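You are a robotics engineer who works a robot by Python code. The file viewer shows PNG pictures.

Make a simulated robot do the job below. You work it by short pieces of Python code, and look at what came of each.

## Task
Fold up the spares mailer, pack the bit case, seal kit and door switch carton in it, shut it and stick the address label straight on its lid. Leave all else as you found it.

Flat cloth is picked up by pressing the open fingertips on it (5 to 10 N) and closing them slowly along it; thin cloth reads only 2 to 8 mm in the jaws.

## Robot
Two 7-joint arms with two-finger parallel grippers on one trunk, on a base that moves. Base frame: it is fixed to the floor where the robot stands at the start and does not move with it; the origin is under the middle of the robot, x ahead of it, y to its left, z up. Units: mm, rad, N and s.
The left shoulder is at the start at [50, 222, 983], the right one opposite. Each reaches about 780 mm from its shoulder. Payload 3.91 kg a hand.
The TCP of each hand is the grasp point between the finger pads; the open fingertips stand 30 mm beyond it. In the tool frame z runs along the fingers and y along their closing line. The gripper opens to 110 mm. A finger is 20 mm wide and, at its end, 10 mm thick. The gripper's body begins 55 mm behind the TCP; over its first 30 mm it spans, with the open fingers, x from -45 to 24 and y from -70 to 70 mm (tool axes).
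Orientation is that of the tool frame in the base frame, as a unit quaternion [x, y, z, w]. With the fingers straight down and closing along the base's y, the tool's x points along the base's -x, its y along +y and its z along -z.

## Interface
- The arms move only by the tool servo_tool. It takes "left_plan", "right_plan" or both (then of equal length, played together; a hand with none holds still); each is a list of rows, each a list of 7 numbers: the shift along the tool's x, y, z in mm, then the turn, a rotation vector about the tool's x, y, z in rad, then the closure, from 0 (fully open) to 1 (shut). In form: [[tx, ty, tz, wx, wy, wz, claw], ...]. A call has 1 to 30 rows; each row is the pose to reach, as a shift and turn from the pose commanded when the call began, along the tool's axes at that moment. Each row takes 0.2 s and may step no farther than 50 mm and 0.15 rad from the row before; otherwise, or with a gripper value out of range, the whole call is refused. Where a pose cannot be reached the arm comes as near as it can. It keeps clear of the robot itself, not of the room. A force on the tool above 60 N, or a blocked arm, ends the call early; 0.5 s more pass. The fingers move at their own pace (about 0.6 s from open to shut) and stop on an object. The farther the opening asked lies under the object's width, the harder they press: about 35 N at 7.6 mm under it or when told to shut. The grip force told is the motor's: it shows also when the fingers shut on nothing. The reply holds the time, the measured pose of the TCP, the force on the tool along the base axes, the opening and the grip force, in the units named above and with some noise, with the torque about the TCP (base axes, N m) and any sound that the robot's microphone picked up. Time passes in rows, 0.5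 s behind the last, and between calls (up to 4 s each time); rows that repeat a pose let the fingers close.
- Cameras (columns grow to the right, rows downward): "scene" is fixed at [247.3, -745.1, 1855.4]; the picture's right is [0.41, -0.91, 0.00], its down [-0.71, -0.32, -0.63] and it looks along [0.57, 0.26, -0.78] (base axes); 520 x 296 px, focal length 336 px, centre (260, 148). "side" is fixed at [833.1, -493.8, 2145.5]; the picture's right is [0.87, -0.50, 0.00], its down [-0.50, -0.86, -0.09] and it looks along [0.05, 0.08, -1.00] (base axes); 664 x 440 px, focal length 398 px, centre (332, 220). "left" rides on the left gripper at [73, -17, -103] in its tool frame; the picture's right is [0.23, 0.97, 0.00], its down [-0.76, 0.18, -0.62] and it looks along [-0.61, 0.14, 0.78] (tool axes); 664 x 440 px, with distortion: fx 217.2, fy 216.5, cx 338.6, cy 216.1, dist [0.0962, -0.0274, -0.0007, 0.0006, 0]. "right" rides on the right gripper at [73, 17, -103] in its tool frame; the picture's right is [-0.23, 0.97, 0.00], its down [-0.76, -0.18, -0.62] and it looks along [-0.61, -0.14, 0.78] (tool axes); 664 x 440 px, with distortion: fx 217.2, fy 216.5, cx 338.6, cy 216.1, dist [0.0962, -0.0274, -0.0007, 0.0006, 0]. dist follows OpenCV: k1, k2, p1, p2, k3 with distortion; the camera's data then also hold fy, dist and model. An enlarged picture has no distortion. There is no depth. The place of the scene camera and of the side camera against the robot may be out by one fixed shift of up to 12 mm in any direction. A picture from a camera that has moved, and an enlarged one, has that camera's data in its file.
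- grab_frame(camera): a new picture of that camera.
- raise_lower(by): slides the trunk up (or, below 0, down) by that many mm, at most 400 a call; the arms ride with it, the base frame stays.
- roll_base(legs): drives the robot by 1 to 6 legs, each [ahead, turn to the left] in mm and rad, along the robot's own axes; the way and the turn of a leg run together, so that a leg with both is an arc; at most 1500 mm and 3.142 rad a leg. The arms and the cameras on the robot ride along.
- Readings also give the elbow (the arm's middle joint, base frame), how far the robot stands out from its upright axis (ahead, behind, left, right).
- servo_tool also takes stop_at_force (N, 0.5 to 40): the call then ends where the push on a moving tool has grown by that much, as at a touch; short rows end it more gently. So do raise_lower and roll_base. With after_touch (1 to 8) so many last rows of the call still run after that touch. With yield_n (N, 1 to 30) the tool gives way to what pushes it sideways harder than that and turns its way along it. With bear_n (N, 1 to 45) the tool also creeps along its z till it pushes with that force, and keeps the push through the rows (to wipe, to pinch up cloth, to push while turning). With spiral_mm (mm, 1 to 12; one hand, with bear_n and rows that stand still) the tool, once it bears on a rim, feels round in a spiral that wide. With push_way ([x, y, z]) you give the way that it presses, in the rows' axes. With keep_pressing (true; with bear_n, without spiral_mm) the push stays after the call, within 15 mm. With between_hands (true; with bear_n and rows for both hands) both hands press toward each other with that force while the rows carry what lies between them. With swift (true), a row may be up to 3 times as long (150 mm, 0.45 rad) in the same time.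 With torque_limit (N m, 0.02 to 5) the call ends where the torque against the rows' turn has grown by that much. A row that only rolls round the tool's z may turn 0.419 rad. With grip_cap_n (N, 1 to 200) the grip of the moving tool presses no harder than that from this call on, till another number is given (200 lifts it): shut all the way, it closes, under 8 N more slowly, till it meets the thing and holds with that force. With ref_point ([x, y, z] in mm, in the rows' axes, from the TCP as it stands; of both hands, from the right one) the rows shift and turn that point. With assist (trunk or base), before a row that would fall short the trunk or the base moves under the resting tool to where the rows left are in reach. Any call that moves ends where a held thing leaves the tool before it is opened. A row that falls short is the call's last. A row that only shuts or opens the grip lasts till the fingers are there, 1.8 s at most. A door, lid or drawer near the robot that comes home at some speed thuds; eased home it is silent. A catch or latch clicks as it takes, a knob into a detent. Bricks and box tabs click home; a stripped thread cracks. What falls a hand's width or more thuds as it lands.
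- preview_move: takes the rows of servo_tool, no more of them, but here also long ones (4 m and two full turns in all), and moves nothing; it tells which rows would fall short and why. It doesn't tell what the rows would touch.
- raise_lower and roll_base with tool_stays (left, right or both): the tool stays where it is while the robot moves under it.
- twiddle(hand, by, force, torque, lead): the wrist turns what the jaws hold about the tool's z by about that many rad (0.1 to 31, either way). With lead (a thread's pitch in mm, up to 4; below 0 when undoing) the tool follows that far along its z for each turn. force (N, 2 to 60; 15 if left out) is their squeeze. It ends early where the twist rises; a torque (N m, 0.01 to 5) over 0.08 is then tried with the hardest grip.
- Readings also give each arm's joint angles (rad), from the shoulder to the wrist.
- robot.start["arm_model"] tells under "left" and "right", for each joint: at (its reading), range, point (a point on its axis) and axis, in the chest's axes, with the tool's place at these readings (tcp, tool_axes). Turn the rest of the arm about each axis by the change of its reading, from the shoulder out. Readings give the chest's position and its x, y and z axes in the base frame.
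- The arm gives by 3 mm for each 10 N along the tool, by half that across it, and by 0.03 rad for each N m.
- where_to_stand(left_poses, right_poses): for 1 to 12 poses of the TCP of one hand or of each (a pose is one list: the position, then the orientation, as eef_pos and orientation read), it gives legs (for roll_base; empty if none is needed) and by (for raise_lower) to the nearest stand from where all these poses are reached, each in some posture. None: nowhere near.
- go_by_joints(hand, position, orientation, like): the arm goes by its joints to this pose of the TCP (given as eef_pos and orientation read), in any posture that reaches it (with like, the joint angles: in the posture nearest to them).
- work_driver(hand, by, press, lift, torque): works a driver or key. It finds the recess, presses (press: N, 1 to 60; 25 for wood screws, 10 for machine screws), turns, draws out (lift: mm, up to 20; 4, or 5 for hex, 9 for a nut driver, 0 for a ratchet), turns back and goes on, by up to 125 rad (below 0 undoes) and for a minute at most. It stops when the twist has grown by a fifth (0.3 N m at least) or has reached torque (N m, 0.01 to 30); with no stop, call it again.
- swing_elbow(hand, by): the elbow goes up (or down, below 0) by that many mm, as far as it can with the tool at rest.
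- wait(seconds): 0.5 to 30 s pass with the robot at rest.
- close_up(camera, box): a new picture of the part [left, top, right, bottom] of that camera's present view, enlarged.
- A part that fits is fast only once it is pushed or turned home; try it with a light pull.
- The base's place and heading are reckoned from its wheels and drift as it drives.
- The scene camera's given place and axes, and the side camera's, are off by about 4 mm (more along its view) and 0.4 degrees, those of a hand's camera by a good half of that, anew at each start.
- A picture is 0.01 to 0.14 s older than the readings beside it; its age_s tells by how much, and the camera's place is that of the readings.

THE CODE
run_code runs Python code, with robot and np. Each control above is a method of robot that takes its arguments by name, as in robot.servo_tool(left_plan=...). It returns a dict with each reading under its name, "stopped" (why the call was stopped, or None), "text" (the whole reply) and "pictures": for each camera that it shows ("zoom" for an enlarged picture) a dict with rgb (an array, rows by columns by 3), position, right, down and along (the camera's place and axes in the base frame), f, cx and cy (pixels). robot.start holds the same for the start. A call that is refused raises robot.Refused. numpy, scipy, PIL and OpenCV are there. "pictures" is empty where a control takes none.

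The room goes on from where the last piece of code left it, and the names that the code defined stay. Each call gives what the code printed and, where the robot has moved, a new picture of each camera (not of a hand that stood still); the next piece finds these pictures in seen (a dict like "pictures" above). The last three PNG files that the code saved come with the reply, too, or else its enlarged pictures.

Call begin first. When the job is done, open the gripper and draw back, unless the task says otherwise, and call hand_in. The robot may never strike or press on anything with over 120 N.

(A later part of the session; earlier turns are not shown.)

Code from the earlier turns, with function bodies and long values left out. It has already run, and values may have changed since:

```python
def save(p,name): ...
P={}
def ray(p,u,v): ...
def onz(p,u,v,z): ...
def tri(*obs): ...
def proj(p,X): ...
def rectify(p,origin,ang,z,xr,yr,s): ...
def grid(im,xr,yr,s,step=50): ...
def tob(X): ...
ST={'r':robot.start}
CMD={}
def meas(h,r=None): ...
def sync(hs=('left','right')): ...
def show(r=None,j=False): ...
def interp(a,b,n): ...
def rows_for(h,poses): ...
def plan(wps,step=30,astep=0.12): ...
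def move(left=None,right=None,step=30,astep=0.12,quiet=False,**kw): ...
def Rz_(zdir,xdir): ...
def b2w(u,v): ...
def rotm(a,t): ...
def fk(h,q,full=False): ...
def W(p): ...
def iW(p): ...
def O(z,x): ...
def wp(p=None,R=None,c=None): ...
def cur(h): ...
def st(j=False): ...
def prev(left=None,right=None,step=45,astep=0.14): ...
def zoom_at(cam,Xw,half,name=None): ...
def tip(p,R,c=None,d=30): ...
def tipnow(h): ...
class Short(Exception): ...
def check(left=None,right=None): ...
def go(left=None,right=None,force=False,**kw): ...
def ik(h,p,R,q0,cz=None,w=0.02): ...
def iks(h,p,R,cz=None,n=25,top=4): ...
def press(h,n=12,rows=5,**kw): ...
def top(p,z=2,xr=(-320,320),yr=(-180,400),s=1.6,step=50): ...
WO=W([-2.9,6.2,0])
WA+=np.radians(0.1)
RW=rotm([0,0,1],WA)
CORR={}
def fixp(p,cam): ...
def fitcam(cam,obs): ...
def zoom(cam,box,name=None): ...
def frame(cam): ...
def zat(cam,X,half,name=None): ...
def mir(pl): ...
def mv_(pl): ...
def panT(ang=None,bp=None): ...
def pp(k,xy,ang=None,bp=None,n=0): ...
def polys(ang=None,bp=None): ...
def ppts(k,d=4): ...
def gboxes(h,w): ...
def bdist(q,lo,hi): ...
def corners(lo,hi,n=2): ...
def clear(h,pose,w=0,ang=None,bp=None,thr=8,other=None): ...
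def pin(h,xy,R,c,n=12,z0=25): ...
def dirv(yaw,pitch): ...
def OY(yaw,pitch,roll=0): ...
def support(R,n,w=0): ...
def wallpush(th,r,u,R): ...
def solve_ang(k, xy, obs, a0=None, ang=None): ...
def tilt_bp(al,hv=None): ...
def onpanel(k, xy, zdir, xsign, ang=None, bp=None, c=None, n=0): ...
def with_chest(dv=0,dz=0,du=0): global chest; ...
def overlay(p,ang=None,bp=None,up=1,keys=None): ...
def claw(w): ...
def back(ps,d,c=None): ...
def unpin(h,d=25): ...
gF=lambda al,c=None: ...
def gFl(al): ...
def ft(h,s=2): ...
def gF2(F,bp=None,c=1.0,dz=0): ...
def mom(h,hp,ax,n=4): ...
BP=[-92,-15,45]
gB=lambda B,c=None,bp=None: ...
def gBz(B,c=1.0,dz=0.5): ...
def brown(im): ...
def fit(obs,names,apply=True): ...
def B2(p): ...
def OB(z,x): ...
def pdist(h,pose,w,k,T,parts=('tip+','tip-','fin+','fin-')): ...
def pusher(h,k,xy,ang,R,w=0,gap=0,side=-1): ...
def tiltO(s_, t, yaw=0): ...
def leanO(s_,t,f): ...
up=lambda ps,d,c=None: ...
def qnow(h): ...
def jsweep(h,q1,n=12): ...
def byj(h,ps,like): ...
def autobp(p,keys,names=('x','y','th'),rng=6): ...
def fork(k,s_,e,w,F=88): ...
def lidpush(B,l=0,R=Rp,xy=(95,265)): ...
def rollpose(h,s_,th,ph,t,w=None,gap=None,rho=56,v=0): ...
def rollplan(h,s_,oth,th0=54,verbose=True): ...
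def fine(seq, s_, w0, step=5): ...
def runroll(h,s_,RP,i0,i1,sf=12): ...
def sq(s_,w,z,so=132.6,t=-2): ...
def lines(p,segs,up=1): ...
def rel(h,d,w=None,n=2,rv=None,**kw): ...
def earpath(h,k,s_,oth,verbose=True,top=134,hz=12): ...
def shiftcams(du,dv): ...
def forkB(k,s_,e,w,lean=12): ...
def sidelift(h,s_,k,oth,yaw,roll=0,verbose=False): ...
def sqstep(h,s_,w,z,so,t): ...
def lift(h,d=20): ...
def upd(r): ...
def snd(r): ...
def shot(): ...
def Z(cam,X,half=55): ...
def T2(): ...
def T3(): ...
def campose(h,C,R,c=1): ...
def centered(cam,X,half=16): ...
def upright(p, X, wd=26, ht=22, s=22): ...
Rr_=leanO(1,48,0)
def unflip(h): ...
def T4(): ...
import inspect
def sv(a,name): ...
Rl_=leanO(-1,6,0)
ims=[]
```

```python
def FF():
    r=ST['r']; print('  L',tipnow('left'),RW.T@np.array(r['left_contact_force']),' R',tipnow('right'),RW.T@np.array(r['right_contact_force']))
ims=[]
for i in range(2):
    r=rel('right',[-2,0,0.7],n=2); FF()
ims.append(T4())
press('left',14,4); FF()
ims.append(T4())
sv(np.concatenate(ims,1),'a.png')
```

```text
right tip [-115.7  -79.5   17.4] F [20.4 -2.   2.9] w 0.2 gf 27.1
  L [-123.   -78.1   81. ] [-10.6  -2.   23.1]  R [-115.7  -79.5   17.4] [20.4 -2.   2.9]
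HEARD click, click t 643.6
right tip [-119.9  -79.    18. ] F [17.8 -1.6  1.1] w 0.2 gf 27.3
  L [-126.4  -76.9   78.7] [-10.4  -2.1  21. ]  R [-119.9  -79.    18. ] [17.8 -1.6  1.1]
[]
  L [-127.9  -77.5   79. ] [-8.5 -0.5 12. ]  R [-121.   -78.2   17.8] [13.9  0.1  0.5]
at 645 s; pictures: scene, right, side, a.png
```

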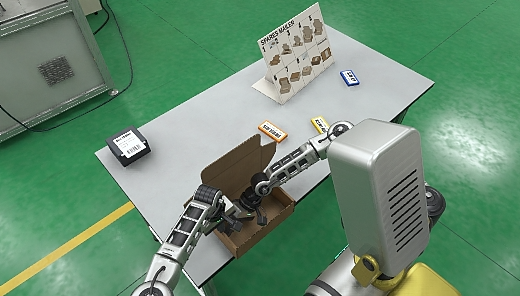

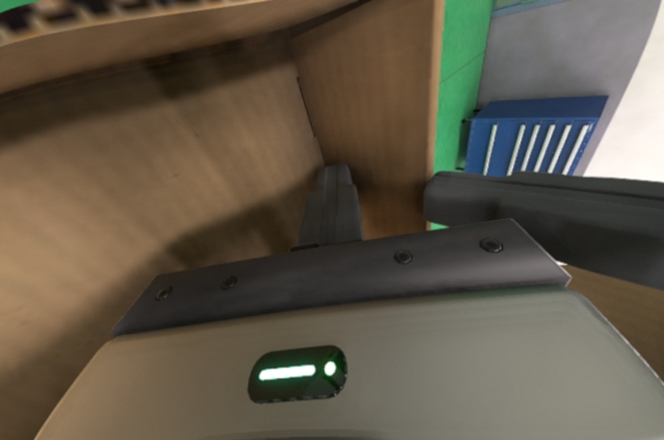

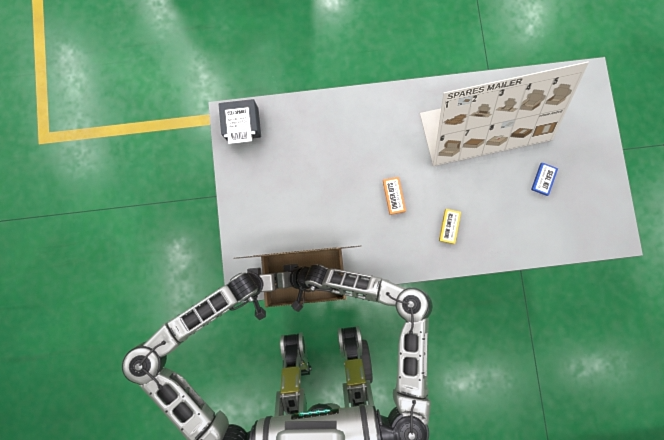

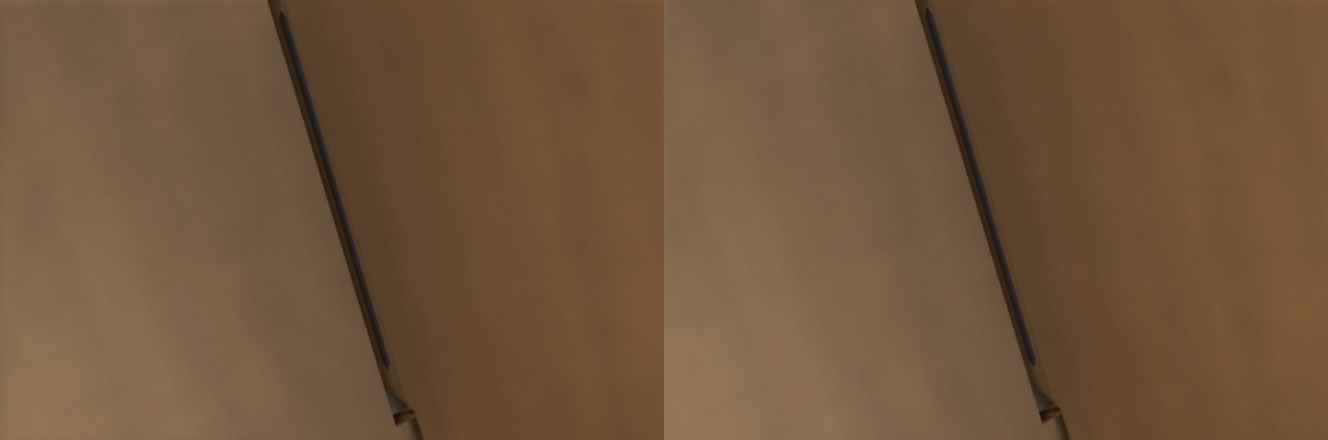

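```python
sync(['right'])
rel('right',[8,0,1],n=3); FF()
unpin('left',20); FF()
im1=T4()
go(left=[tip([-260,-130,170],leanO(-1,10,0))])
go(right=[tip([-70,-81,60],Rr_),tip([-40,-81,130],Rr_),tip([120,-90,140],leanO(1,30,0)),tip([260,-130,170],leanO(1,15,0))])
z=zat('side',[0,-60,60],62); P['z']=z
sv(np.concatenate([im1,np.asarray(z['rgb'])],1),'a.png')
z=zat('scene',[0,-40,80],55,'b'); st(True)
```

```text
right tip [-118.5  -78.4   18.1] F [ 2.3  1.4 -1.7] w 0.2 gf 26.7
  L [-126.3  -77.1   79.9] [-6.8 -0.7 14.5]  R [-118.5  -78.4   18.1] [ 2.3  1.4 -1.7]
  L [-125.6  -78.6  104.9] [ 0.3 -1.2  1.2]  R [-119.6  -78.8   20.2] [1.2 0.4 0.4]
left tcp [-266.5 -130.7  198. ] z [0.17, -0.0, -0.99] x [-0.01, -1.0, -0.0] F [-0.7  0.4  0.3] w 0.0 gf 27.4 elb [-482.7 -350.3  351.7] ('q', [1.906, 1.185, -1.71, 1.974, -1.265, 1.562, -2.37])
right tcp [ 264.2 -129.8  193.8] z [-0.27, -0.0, -0.96] x [-0.01, -1.0, 0.0] F [-0.3 -0.6  0.3] w 0.2 gf 27.7 elb [ 504.  -350.6  360.5] ('q', [2.086, 1.223, -1.943, 2.004, -1.168, 1.414, -2.375])
t 652.2 stopped None chest [   9.  -514.9  310.9]
at 652 s; pictures: scene, right, left, side, a.png, b.png
```

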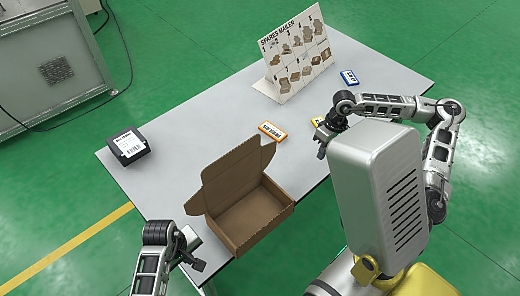

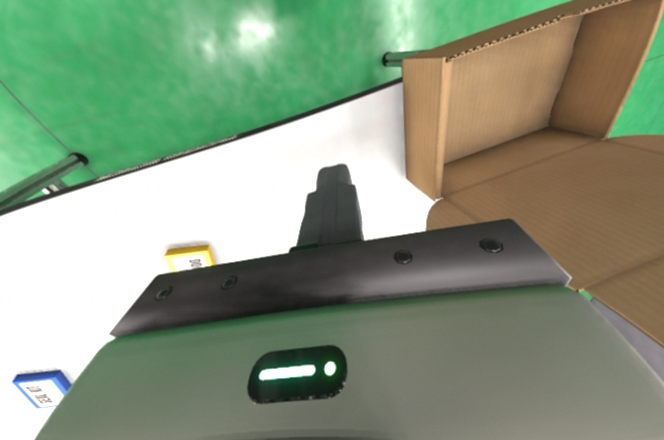

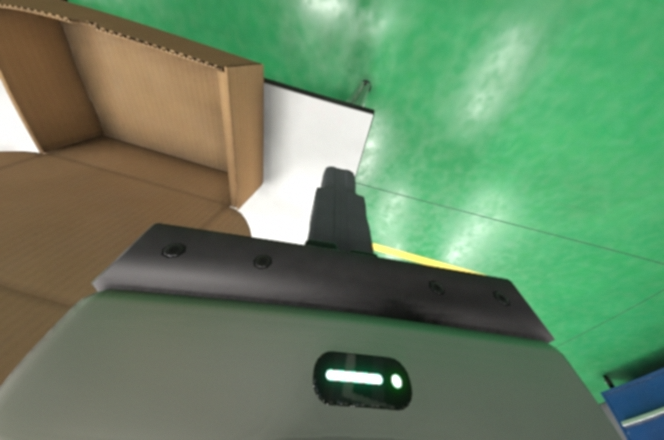

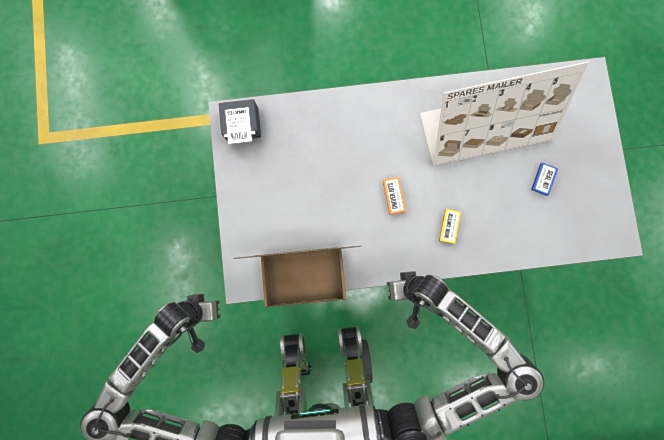

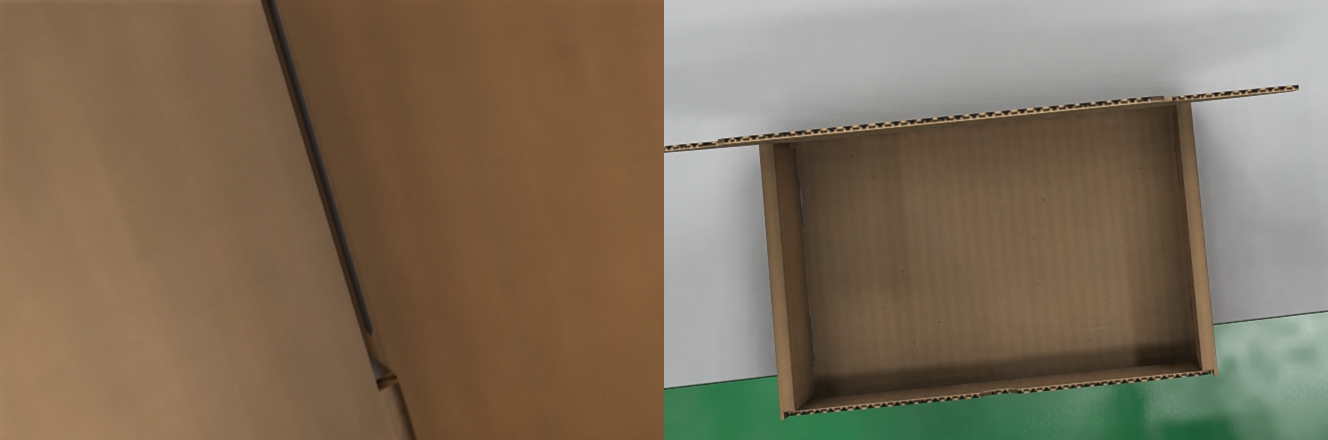

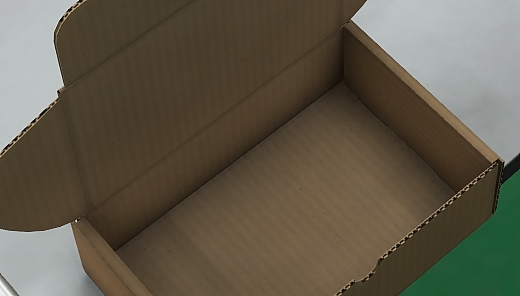

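```python
z=P['z']
fit([(z,(780-664,418),'SL',(-204.7,-82.5,-1.3)),(z,(758-664,143),'SL',(-204.7,80,-1.3)),(z,(1217-664,373),'SR',(204.7,-82.5,-1.3)),(z,(1191-664,101),'SR',(204.7,80,-1.3))],['x','y','th'])
a=Z('right',[-120,0,25],55); b=Z('left',[120,0,25],55)
sv(np.concatenate([a,b],1),'a.png')
a=Z('left',[-125,-75,70],30); b=Z('right',[125,-75,70],30)
sv(np.concatenate([a,b],1),'b.png')
```

```text
{'x': -6.5, 'y': -79.8, 'th': -0.3} res [ 1.5  1.   1.  -1.8 -0.4  2.8 -2.2 -2.1]
at 652 s; pictures: a.png, b.png
```

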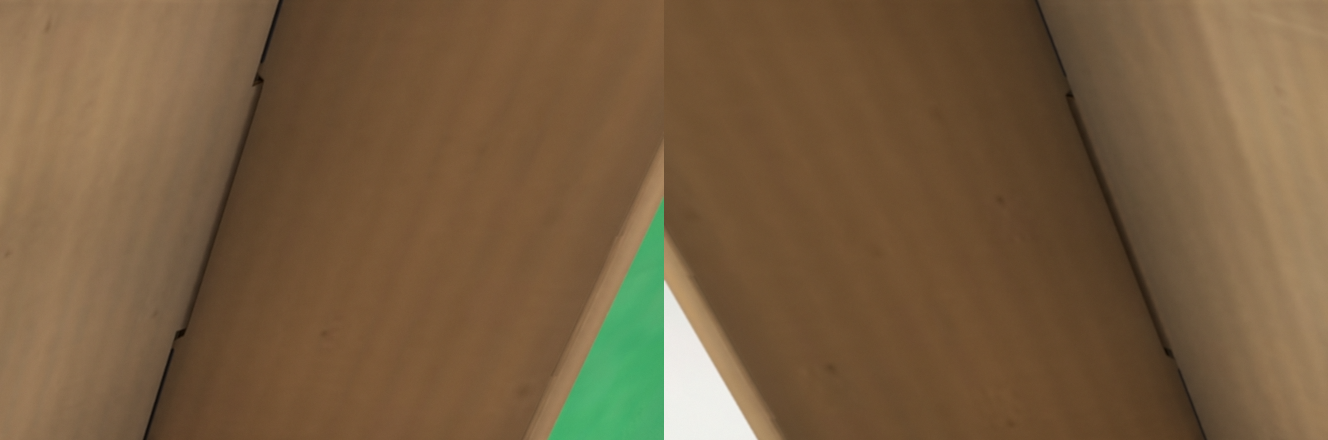

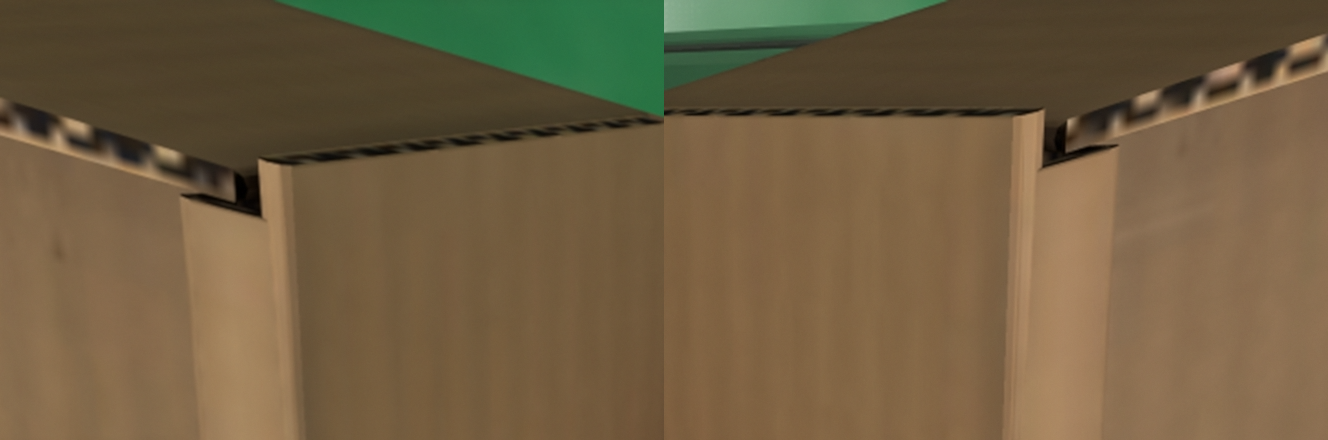

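```python
def rimpress(h,s_):
    R_=leanO(s_,3,0)
    go(**{h:[tip(B2([s_*140,-5,130]),R_),tip(B2([s_*123.5,-5,90]),R_)]})
    go(**{h:[tip(B2([s_*123.5,-5,74]),R_)]},step=1.5,stop_at_force=2,quiet=True)
    for n in (4,38,4):
        press(h,n,5); print(n,tipnow(h),RW.T@np.array(ST['r'][h+'_contact_force']))
    unpin(h,25)
    go(**{h:[tip([s_*260,-130,170],leanO(s_,12,0))]})
rimpress('left',-1); rimpress('right',1)
a=Z('right',[-120,0,25],55); b=Z('left',[120,0,25],55)
sv(np.concatenate([a,b],1),'a.png')
a=Z('left',[-60,80,260],110); b=Z('right',[60,80,260],110)
z=zat('scene',[0,0,200],70,'b')
```

```text
[]
4 [-131.   -85.    79.5] [-0.3 -0.9  4. ]
[]
38 [-129.5  -85.4   79.1] [-5.6 -6.4 38.8]
[]
4 [-130.2  -83.9   78.5] [ 0.2 -2.4  2.5]
[]
4 [112.7 -85.4  80.4] [-0.  -1.1  3.9]
[]
38 [110.9 -86.8  77.6] [ 5.8 -5.6 38.1]
[]
4 [110.9 -86.8  78.1] [-0.1 -0.6  4.4]
at 673 s; pictures: scene, right, side, a.png, b.png
```

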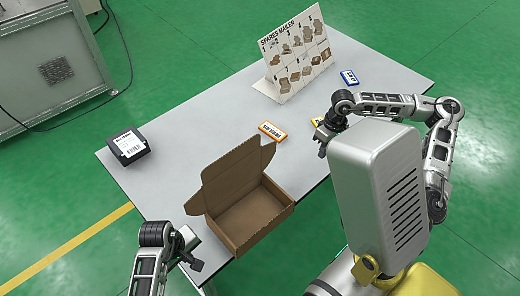

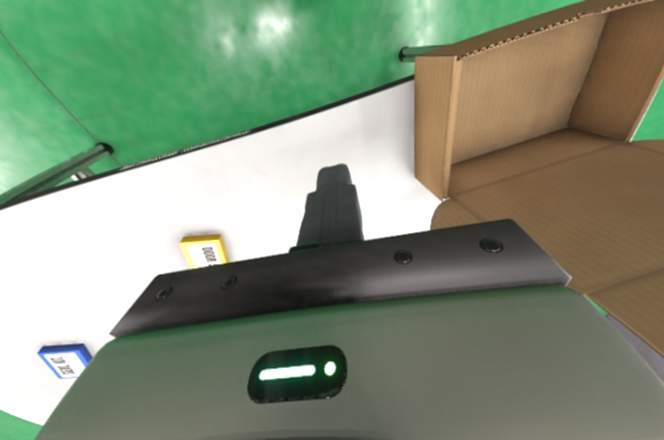

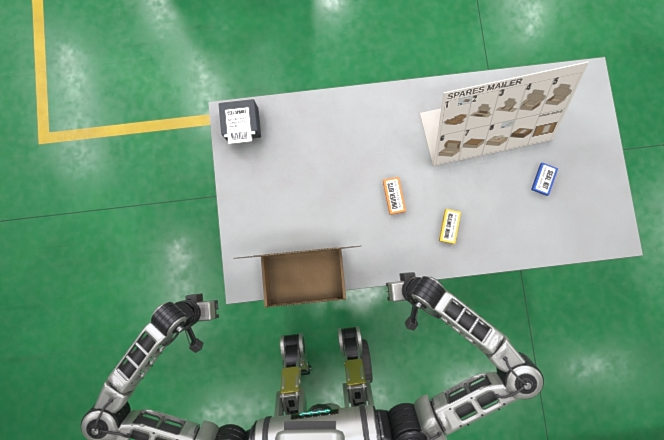

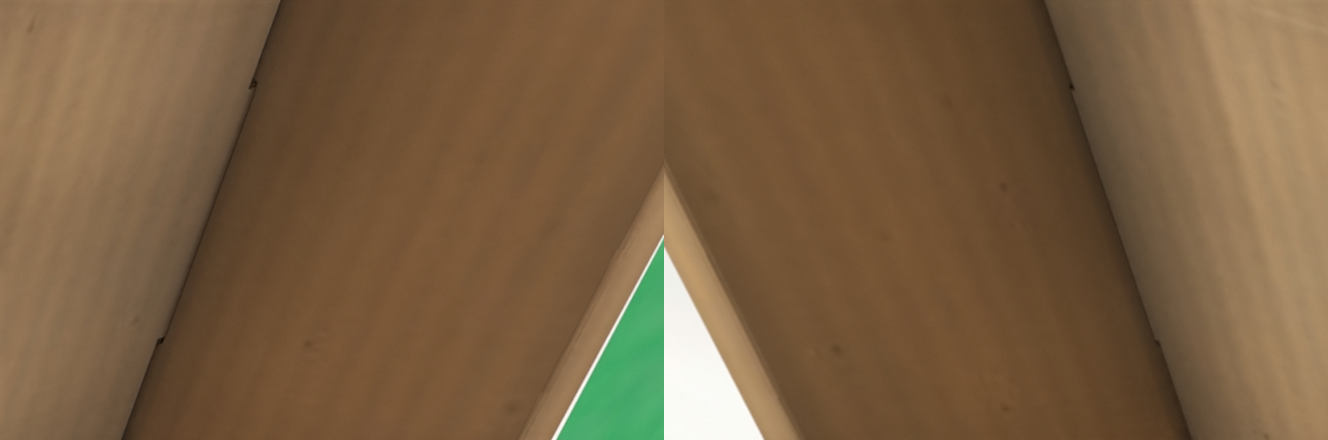

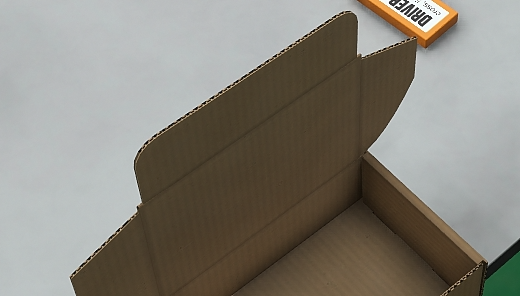

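```python
r=ST['r']; print({k:v for k,v in r.items() if k not in ('pictures','text') and not k.startswith(('left','right'))})
ims=[]
for X in ([318,163,20],[495,40,20],[837,167,20]):
    z=zat('side',X,32); P[str(X[0])]=z; ims.append(np.asarray(z['rgb']))
sv(np.concatenate(ims,1),'a.png')
z=zat('side',[0,-260,-200],120,'b')
```

```text
{'stopped': None, 't': 673.1, 'trunk travel left (down, up)': [-352.0, 130.0], 'robot x, y, heading': [544.5, -884.5, 1.162], 'stands out': [440.0, 293.0, 556.0, 560.0], 'chest position': [545.9, -886.4, 1114.2], 'chest axes': [[0.3992, 0.9169, -0.0002], [-0.9169, 0.3992, -0.0002], [-0.0002, 0.0003, 1.0]]}
at 673 s; pictures: a.png, b.png
```

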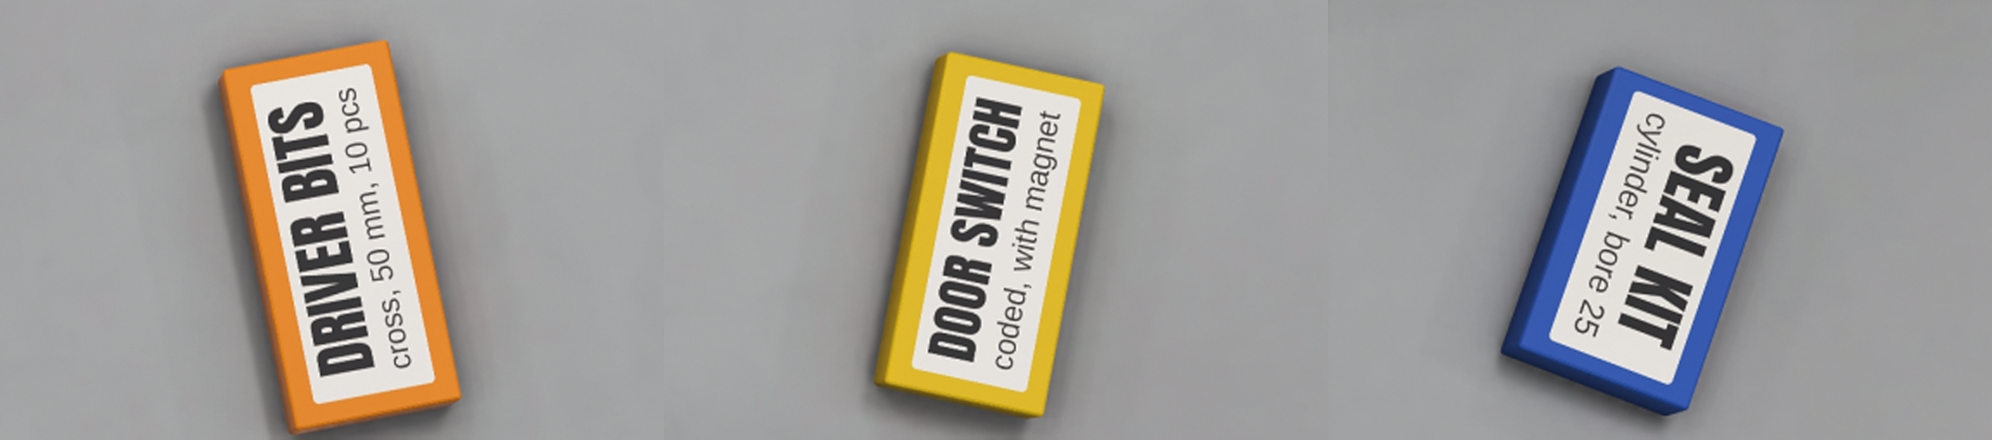

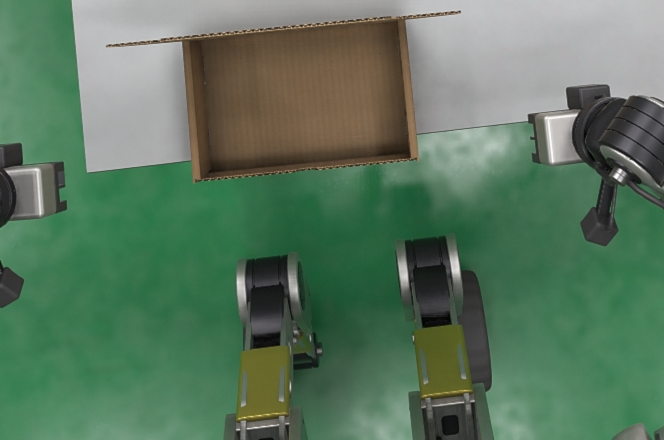

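```python
IT={}
for nm,k,pts in (('bits','318',[(225,70),(387,41),(461,399),(296,432)]),('door','495',[(948-664,52),(1104-664,85),(1044-664,417),(886-664,384)]),('seal','837',[(1618-1328,67),(1784-1328,130),(1688-1328,407),(1520-1328,344)])):
    X=np.array([iW(onz(P[k],u,v,WO[2]+24)) for u,v in pts]); c=X.mean(0); L=(X[0]+X[1]-X[2]-X[3])/2; Wd=(X[1]+X[2]-X[0]-X[3])/2
    IT[nm]=(c,np.degrees(np.arctan2(L[1],L[0])),np.linalg.norm(L),np.linalg.norm(Wd)); print(nm,IT[nm])
z=zat('side',[0,-60,60],62); P['z']=z
sv(overlay(z,keys=['F','SL','SR','ML','MR','lid','T']),'a.png')
```

```text
bits (array([320. , 157.2,  24. ]), np.float64(94.53652647029799), np.float64(119.50678199798573), np.float64(53.90040601208904))
door (array([493. ,  35.2,  24. ]), np.float64(72.16268751624352), np.float64(109.33472665120289), np.float64(51.21666023626505))
seal (array([831.5, 161.1,  24. ]), np.float64(62.50817031268889), np.float64(97.91659860417901), np.float64(56.90568607645225))
at 673 s; pictures: a.png
```

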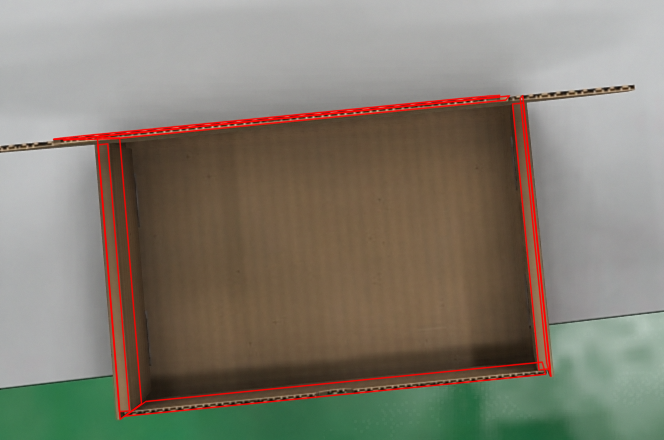

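```python
R_=leanO(1,0,0)
go(right=[tip(B2([150,-10,130]),R_,claw(32)),tip(B2([123.2,-10,100]),R_,claw(32))])
go(right=[tip(B2([123.2,-10,50]),R_,claw(32))],step=10,stop_at_force=5)
go(right=[tip(B2([123.2,-10,50]),R_,1.0)]*3,grip_cap_n=15); st()
p,R_,=CMD['right']
go(right=[(p+RW@np.array([6,40,0]),R_,1.0)],step=8); st()
go(right=[(None,None,claw(30))]*2)
go(right=[(CMD['right'][0]+[0,0,70],None,None),tip([270,-100,170],leanO(1,5,0),claw(80))],grip_cap_n=25)
BP[0]+=6; BP[1]+=40
z=zat('side',[0,-20,60],62); P['z']=z
sv(overlay(z,keys=['F','SL','SR','ML','MR','lid','T']),'a.png')
```

```text
left tcp [-265.5 -129.4  200.6] z [0.21, -0.0, -0.98] x [0.0, -1.0, 0.0] F [ 0.6  0.4 -0.5] w 0.0 gf 27.3 elb [-485.1 -351.   344.8] 
right tcp [116.4 -92.   80.4] z [-0.0, 0.0, -1.0] x [-0.01, -1.0, -0.0] F [ 0.2  0.1 -0.4] w 9.0 gf 22.8 elb [ 364.2 -203.1  367.5] 
t 679.2 stopped None chest [  10.2 -514.5  307.3]
left tcp [-265.6 -129.5  200.5] z [0.21, -0.0, -0.98] x [0.0, -1.0, 0.0] F [-0.4  0.2  0.1] w 0.0 gf 27.3 elb [-485.2 -349.   347. ] 
right tcp [122.3 -49.8  81.2] z [-0.0, 0.0, -1.0] x [-0.0, -1.0, -0.0] F [-0.4 -0.7 -0.1] w 9.0 gf 22.6 elb [ 354.5 -197.6  366.4] 
t 680.8 stopped None chest [   9.4 -513.9  310.7]
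at 684 s; pictures: scene, right, side, a.png
```

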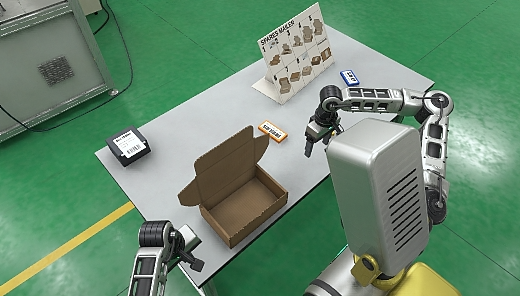

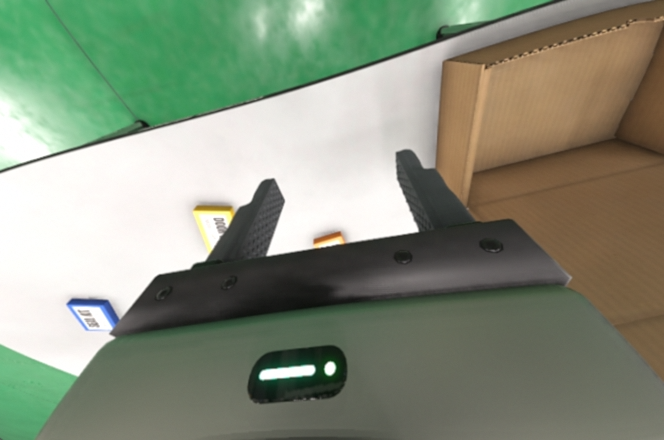

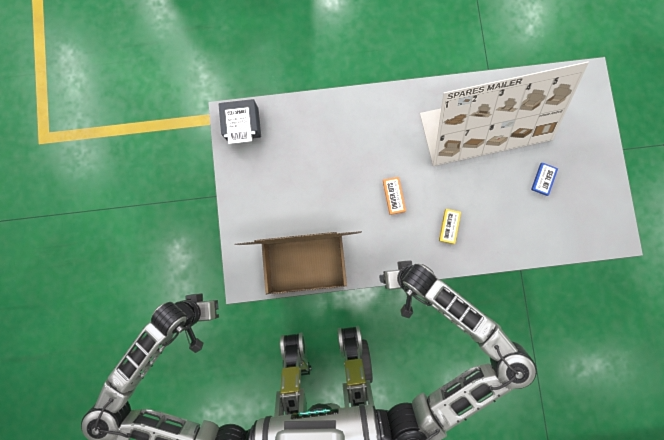

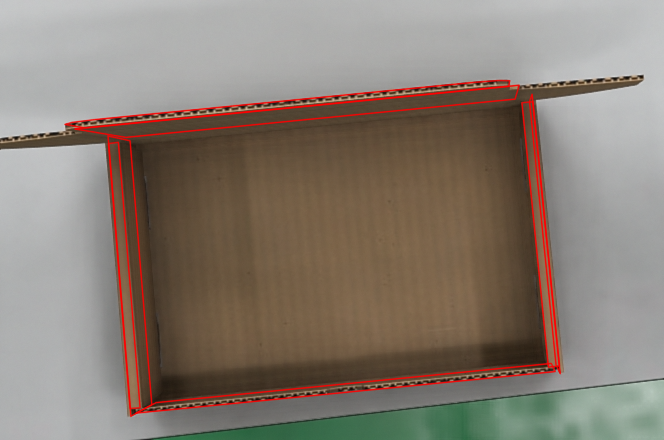

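```python
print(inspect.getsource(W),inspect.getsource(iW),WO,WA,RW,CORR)
def roll(legs,**kw):
    r=upd(robot.roll_base(legs=legs,**kw)); sync(); print(r['stopped'],r['robot x, y, heading'],'chest',iW(r['chest position']),'hd',np.degrees(np.arctan2(*(RW.T@np.array(r['chest axes'][0]))[1::-1]))); return r
roll([[85,0]])
go(right=[tip([320,60,150],leanO(0,0,8),claw(80))]); st(True)
pr=frame('right'); pl_=frame('left')
sv(np.concatenate([overlay(pl_),overlay(pr)],1),'a.png')
```

```text
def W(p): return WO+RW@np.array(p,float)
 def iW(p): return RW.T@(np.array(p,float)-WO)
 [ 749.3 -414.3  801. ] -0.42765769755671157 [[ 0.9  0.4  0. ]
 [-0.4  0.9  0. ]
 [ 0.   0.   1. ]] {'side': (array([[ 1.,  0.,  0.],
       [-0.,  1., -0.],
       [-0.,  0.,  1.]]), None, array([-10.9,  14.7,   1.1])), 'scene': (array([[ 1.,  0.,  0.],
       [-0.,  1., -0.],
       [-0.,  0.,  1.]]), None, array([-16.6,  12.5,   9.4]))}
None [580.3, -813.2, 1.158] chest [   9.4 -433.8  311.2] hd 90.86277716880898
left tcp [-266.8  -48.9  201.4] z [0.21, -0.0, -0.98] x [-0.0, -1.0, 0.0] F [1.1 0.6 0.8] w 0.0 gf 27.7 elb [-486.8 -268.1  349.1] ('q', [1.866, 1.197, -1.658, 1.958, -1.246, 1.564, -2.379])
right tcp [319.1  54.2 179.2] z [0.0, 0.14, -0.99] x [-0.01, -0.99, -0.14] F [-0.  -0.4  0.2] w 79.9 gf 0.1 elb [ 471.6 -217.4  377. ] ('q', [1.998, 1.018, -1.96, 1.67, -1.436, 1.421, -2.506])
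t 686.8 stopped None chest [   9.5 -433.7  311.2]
at 687 s; pictures: scene, right, left, side, a.png
```

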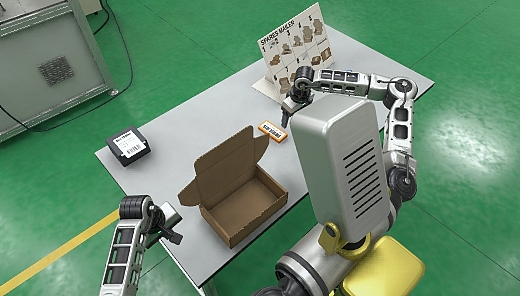

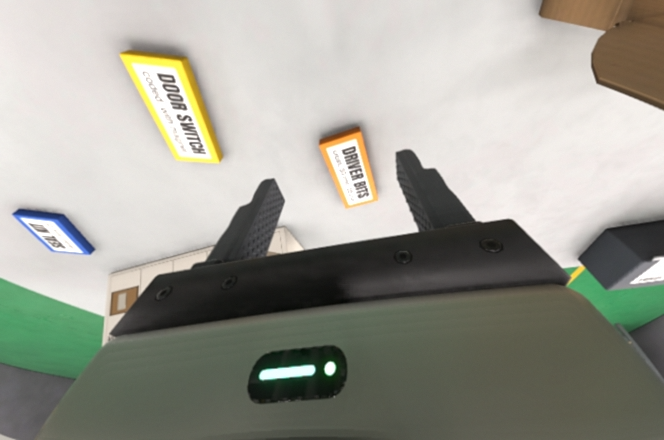

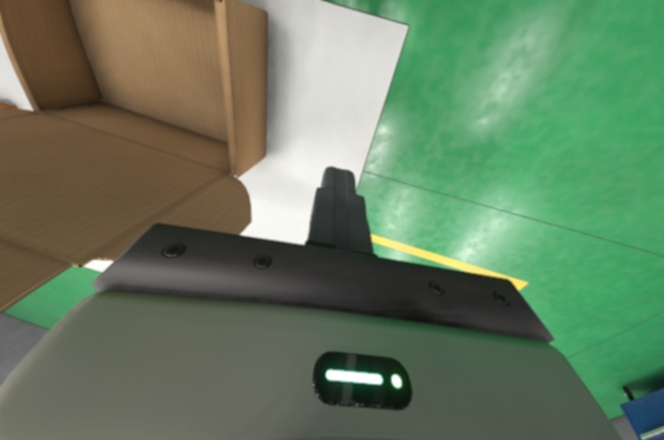

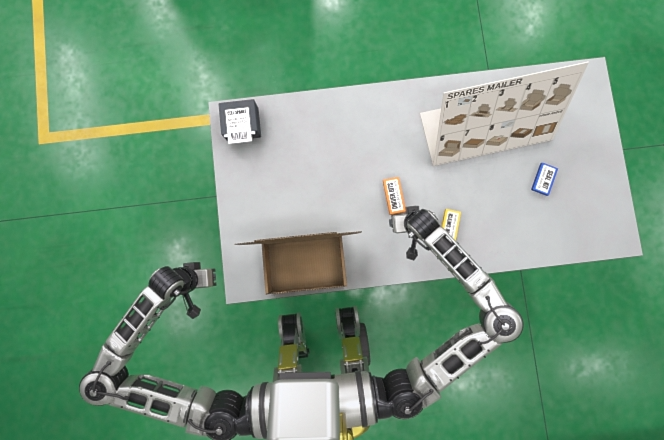

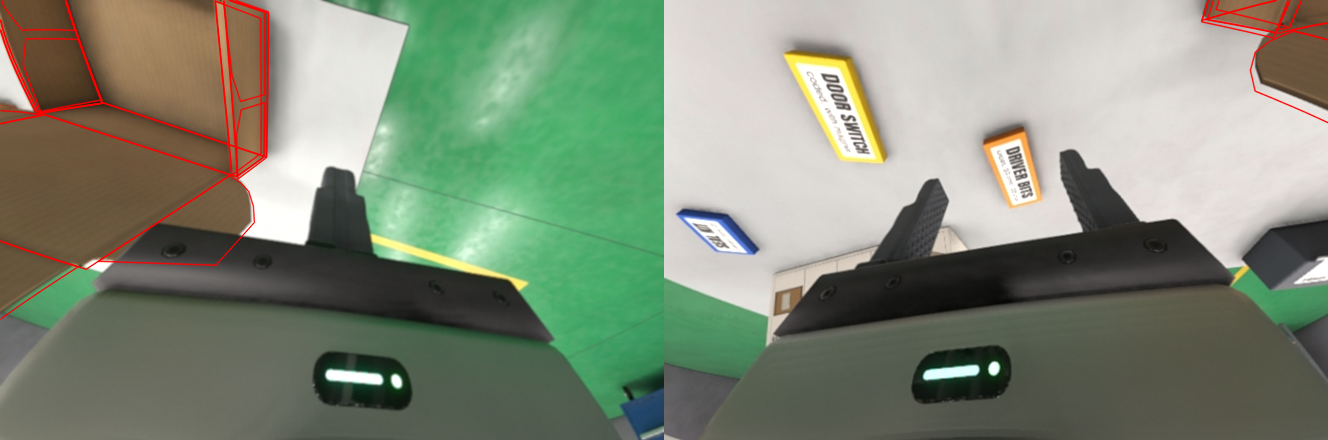

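```python
za=zat('right',[320,157,15],70); zb=zat('right',[493,35,15],100); P['za']=za; P['zb']=zb
sv(np.concatenate([np.asarray(za['rgb'])[:440],np.asarray(zb['rgb'])[:440]],1),'a.png')
def rectpts(c,a,L,Wd,z):
    d=np.array([np.cos(np.radians(a)),np.sin(np.radians(a)),0]); n=np.array([d[1],-d[0],0]); c=np.array([c[0],c[1],z])
    return [c+d*L/2-n*Wd/2,c+d*L/2+n*Wd/2,c-d*L/2+n*Wd/2,c-d*L/2-n*Wd/2]
for z,nm in ((za,'bits'),(zb,'door')): print([np.round(proj(z,W(x))[0]) for x in rectpts(*IT[nm],24)])
```

```text
[array([463., 353.]), array([306., 391.]), array([175.,  89.]), array([376.,  26.])]
[array([443., 376.]), array([303., 369.]), array([125.,  32.]), array([321.,  47.])]
at 687 s; pictures: a.png
```

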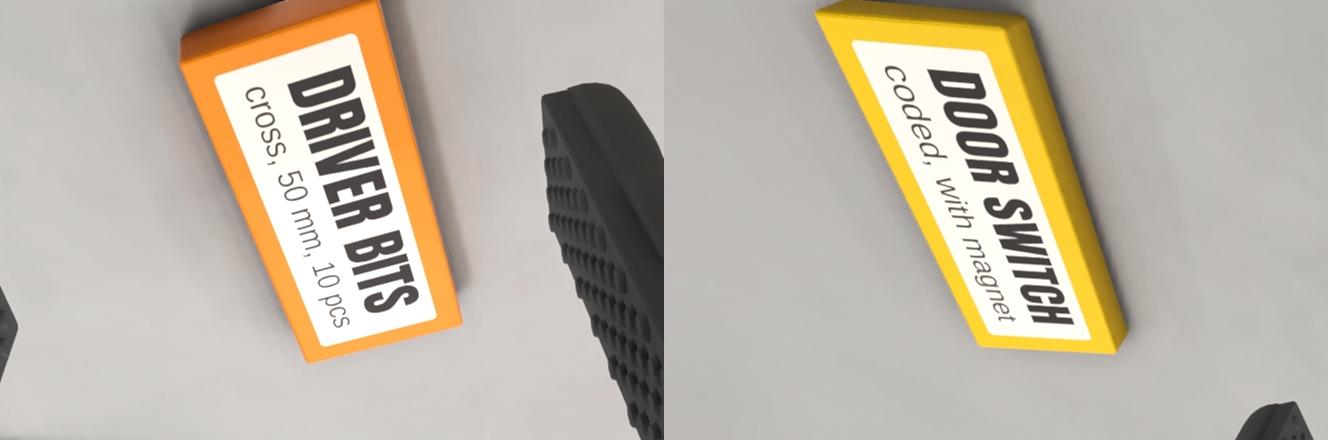

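```python
for k,z,a,b in (('318',za,[(225,70),(387,41),(461,399)],[(463,324),(307,364),(180,63)]),('495',zb,[(284,52),(440,85),(380,417),(222,384)],[(451,354),(315,347),(152,12),(342,28)])):
    for x,y in zip(a,b):
        X,e=tri((P[k],*x),(z,*y)); print(iW(X),e)
print(iW(onz(za,181,38,WO[2]-1)),iW(onz(zb,465,330,WO[2]-1)),iW(onz(zb,362,17,WO[2]-1)))
for h in (14,16,18,20): print(h,iW(onz(za,180,63,WO[2]+h)),iW(onz(zb,451,354,WO[2]+h)),iW(onz(zb,342,28,WO[2]+h)))
```

```text
[288.5 216.8   9.1] [2.3, 2.3]
[343.3 221.5   8.5] [1.6, 1.6]
[353.3 101.8   6.9] [1.8, 1.8]
[491.5  97.2   3.4] [0.1, 0.1]
[540.8  80.8   4. ] [0.2, 0.2]
[508.2 -25.4  -0.5] [0.8, 0.8]
[459.8  -8.8  -5.4] [0.3, 0.3]
[350.5  98.5  -1. ] [482.4  90.9  -1. ] [449.6 -10.5  -1. ]
14 [350.1  98.   14. ] [483.8  92.1  14. ] [448.7 -10.7  14. ]
16 [349.8  97.   16. ] [482.4  91.2  16. ] [447.6 -10.9  16. ]
18 [349.4  96.   18. ] [481.   90.2  18. ] [446.5 -11.   18. ]
20 [349.  95.  20.] [479.6  89.2  20. ] [445.3 -11.2  20. ]
at 687 s; pictures: none, as the robot has not moved
```

```python
def rectfit(z,pts,h):
    X=np.array([iW(onz(z,u,v,WO[2]+h)) for u,v in pts]); c=X.mean(0); L=(X[0]+X[1]-X[2]-X[3])/2; Wd=(X[1]+X[2]-X[0]-X[3])/2
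    return (c,np.degrees(np.arctan2(L[1],L[0])),np.linalg.norm(L),np.linalg.norm(Wd))
IT['bits']=rectfit(za,[(463,324),(307,364),(180,63),(379,-3)],14); print(IT['bits'], rectfit(P['318'],[(225,70),(387,41),(461,399),(296,432)],14))
IT['door']=rectfit(zb,[(451,354),(315,347),(152,12),(342,28)],15); print(IT['door'], rectfit(P['495'],[(284,52),(440,85),(380,417),(222,384)],15))
def gR(a,f=6): # fingers down, leaning f deg along heading a, camera toward the robot
    d=np.array([np.cos(np.radians(a)),np.sin(np.radians(a)),0]); return O(d*np.sin(np.radians(f))+[0,0,-np.cos(np.radians(f))],-d)
def gp(it,z,w,f=6,off=-8):
    c,a=it[:2]; d=np.array([np.cos(np.radians(a)),np.sin(np.radians(a))]); return tip([*(c[:2]+d*off),z],gR(a,f),claw(w))
print(check(right=[gp(IT['bits'],60,80),gp(IT['bits'],3,80)]))
go(right=[gp(IT['bits'],50,80)]); st(True)
```

```text
(array([318.4, 154.5,  14. ]), np.float64(94.48536501233413), np.float64(118.31633329548903), np.float64(54.48757832295455)) (array([321.7, 158.6,  14. ]), np.float64(94.53652647029807), np.float64(120.41103409877596), np.float64(54.30824525397159))
(array([489.7,  32.6,  15. ]), np.float64(71.28001008534203), np.float64(108.24139727788582), np.float64(50.576464061704066)) (array([495.7,  35.7,  15. ]), np.float64(72.1626875162436), np.float64(110.07928306172364), np.float64(51.56543956624))
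(True, 'every row is in reach')
left tcp [-266.6  -49.   201.5] z [0.21, -0.0, -0.98] x [-0.0, -1.0, 0.0] F [-0.4 -0.4  0. ] w 0.0 gf 26.9 elb [-484.8 -270.3  346. ] ('q', [1.869, 1.196, -1.656, 1.957, -1.244, 1.566, -2.377])
right tcp [318.6 141.3  80.2] z [-0.01, 0.1, -0.99] x [0.08, -0.99, -0.1] F [ 0.2  0.3 -0.6] w 79.9 gf 0.1 elb [ 411.4 -143.   335.7] ('q', [1.707, 0.728, -1.977, 1.152, -1.374, 1.229, -2.82])
t 688.3 stopped None chest [   8.3 -434.6  310.7]
at 688 s; pictures: scene, right, side
```

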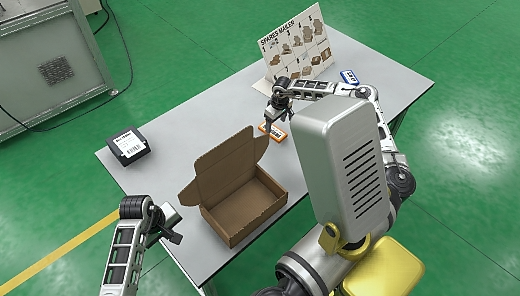

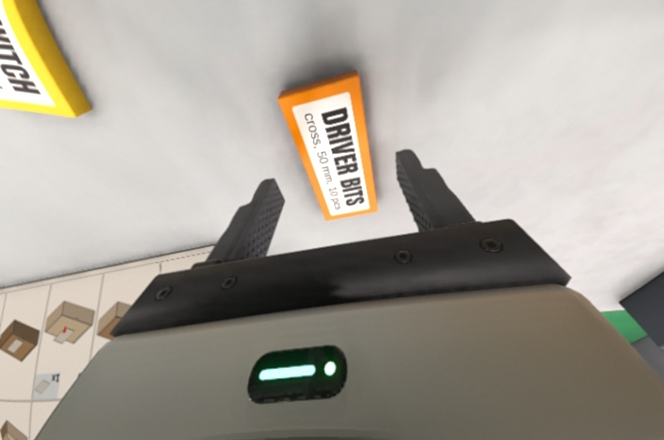

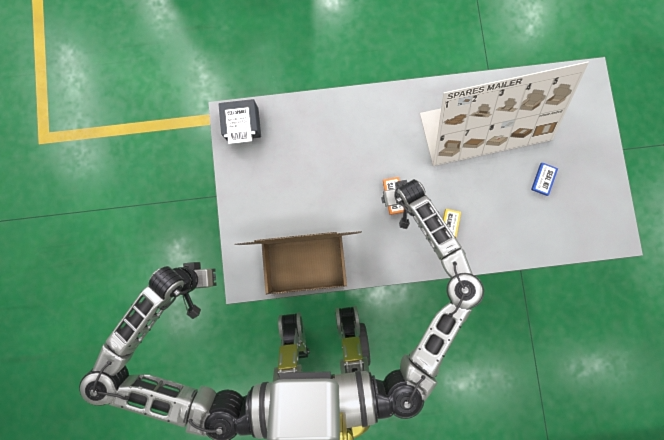

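```python
pr=frame('right'); it=rectfit(pr,[(377,210),(327,220),(279,99),(359,76)],14); print(it)
IT['bits']=it
go(right=[gp(it,15,76)],step=15)
go(right=[gp(it,3.5,76)],step=4,stop_at_force=4); print(tipnow('right'))
go(right=[(None,None,1.0)]*4,grip_cap_n=22); st()
go(right=[(CMD['right'][0]+[0,0,40],None,None)],step=15)
r=upd(robot.wait(seconds=1)); st()
```

```text
(array([319.2, 152.2,  14. ]), np.float64(94.63607337911517), np.float64(116.13852979236766), np.float64(52.53198539174593))
[319.2 142.4   5.1]
left tcp [-266.7  -48.8  201.4] z [0.21, -0.0, -0.98] x [-0.0, -1.0, 0.0] F [ 0.4 -0.   0.6] w 0.0 gf 27.5 elb [-484.8 -270.3  346. ] 
right tcp [319.8 140.7  34.2] z [-0.01, 0.1, -0.99] x [0.08, -0.99, -0.1] F [-0.1 -0.4 -0.2] w 54.3 gf 20.4 elb [ 404.9 -139.8  310.4] 
t 692.1 stopped None chest [   8.2 -434.4  310.7]
left tcp [-266.7  -48.8  201.3] z [0.21, -0.0, -0.98] x [-0.0, -1.0, 0.0] F [-0.3  0.6  0.5] w 0.0 gf 27.7 elb [-483.6 -269.   341.2] 
right tcp [321.8 140.6  72.3] z [-0.01, 0.1, -0.99] x [0.08, -0.99, -0.1] F [-0.6  0.3 -1.1] w 54.3 gf 20.2 elb [ 411.4 -146.3  332.3] 
t 694.5 stopped None chest [   8.6 -434.3  305.5]
at 694 s; pictures: scene, right, side
```

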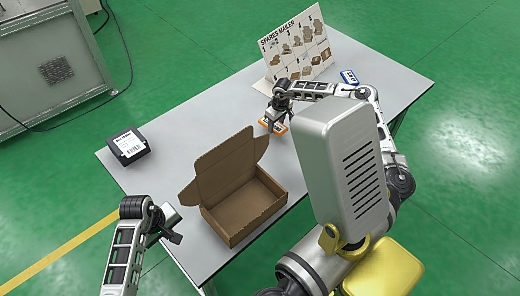

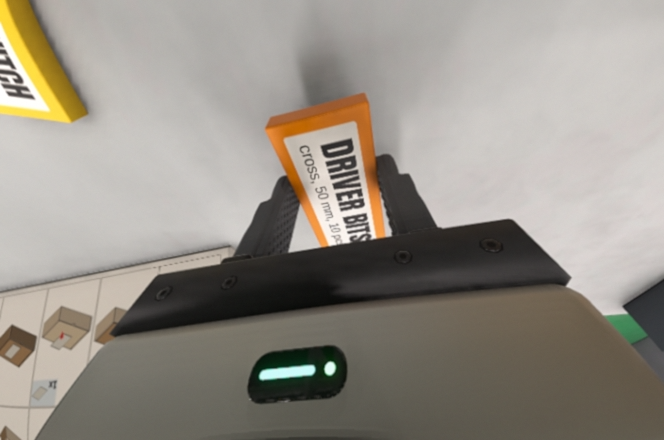

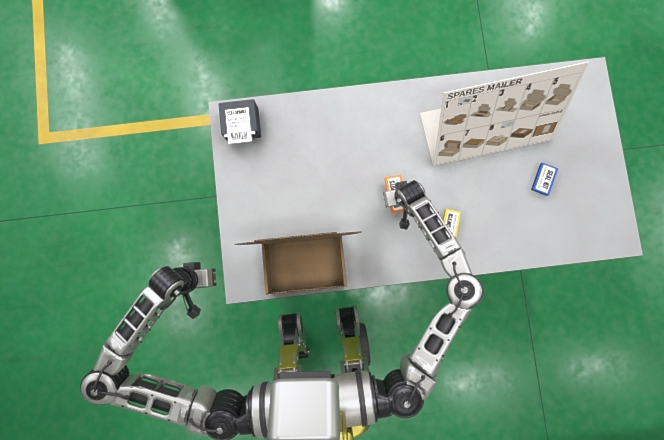

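```python
def bpose(u,v,z,c=None,f=6): return tip(B2([u,v,z]),gR(90+BP[2],f),c)
go(right=[tip([320,100,115],gR(93)),tip([310,-70,115],gR(90)),bpose(-2,-20,115),bpose(-2,2,100)],step=25); st(True)
pr=frame('right'); sv(overlay(pr,up=1.5),'a.png')
```

```text
left tcp [-266.8  -48.6  201. ] z [0.21, -0.0, -0.98] x [-0.0, -1.0, 0.0] F [0.1 0.8 0.9] w 0.0 gf 27.4 elb [-488.6 -270.4  344.1] ('q', [1.864, 1.196, -1.649, 1.957, -1.244, 1.571, -2.377])
right tcp [ -1.3 -40.  130.4] z [0.0, 0.1, -0.99] x [-0.01, -0.99, -0.1] F [ 0.2  0.6 -0.9] w 54.3 gf 20.3 elb [268.9 -97.8 396.9] ('q', [1.901, 0.222, -1.881, 1.798, -1.405, 1.276, -1.607])
t 700.0 stopped None chest [   8.1 -432.5  308.1]
at 700 s; pictures: scene, right, side, a.png
```

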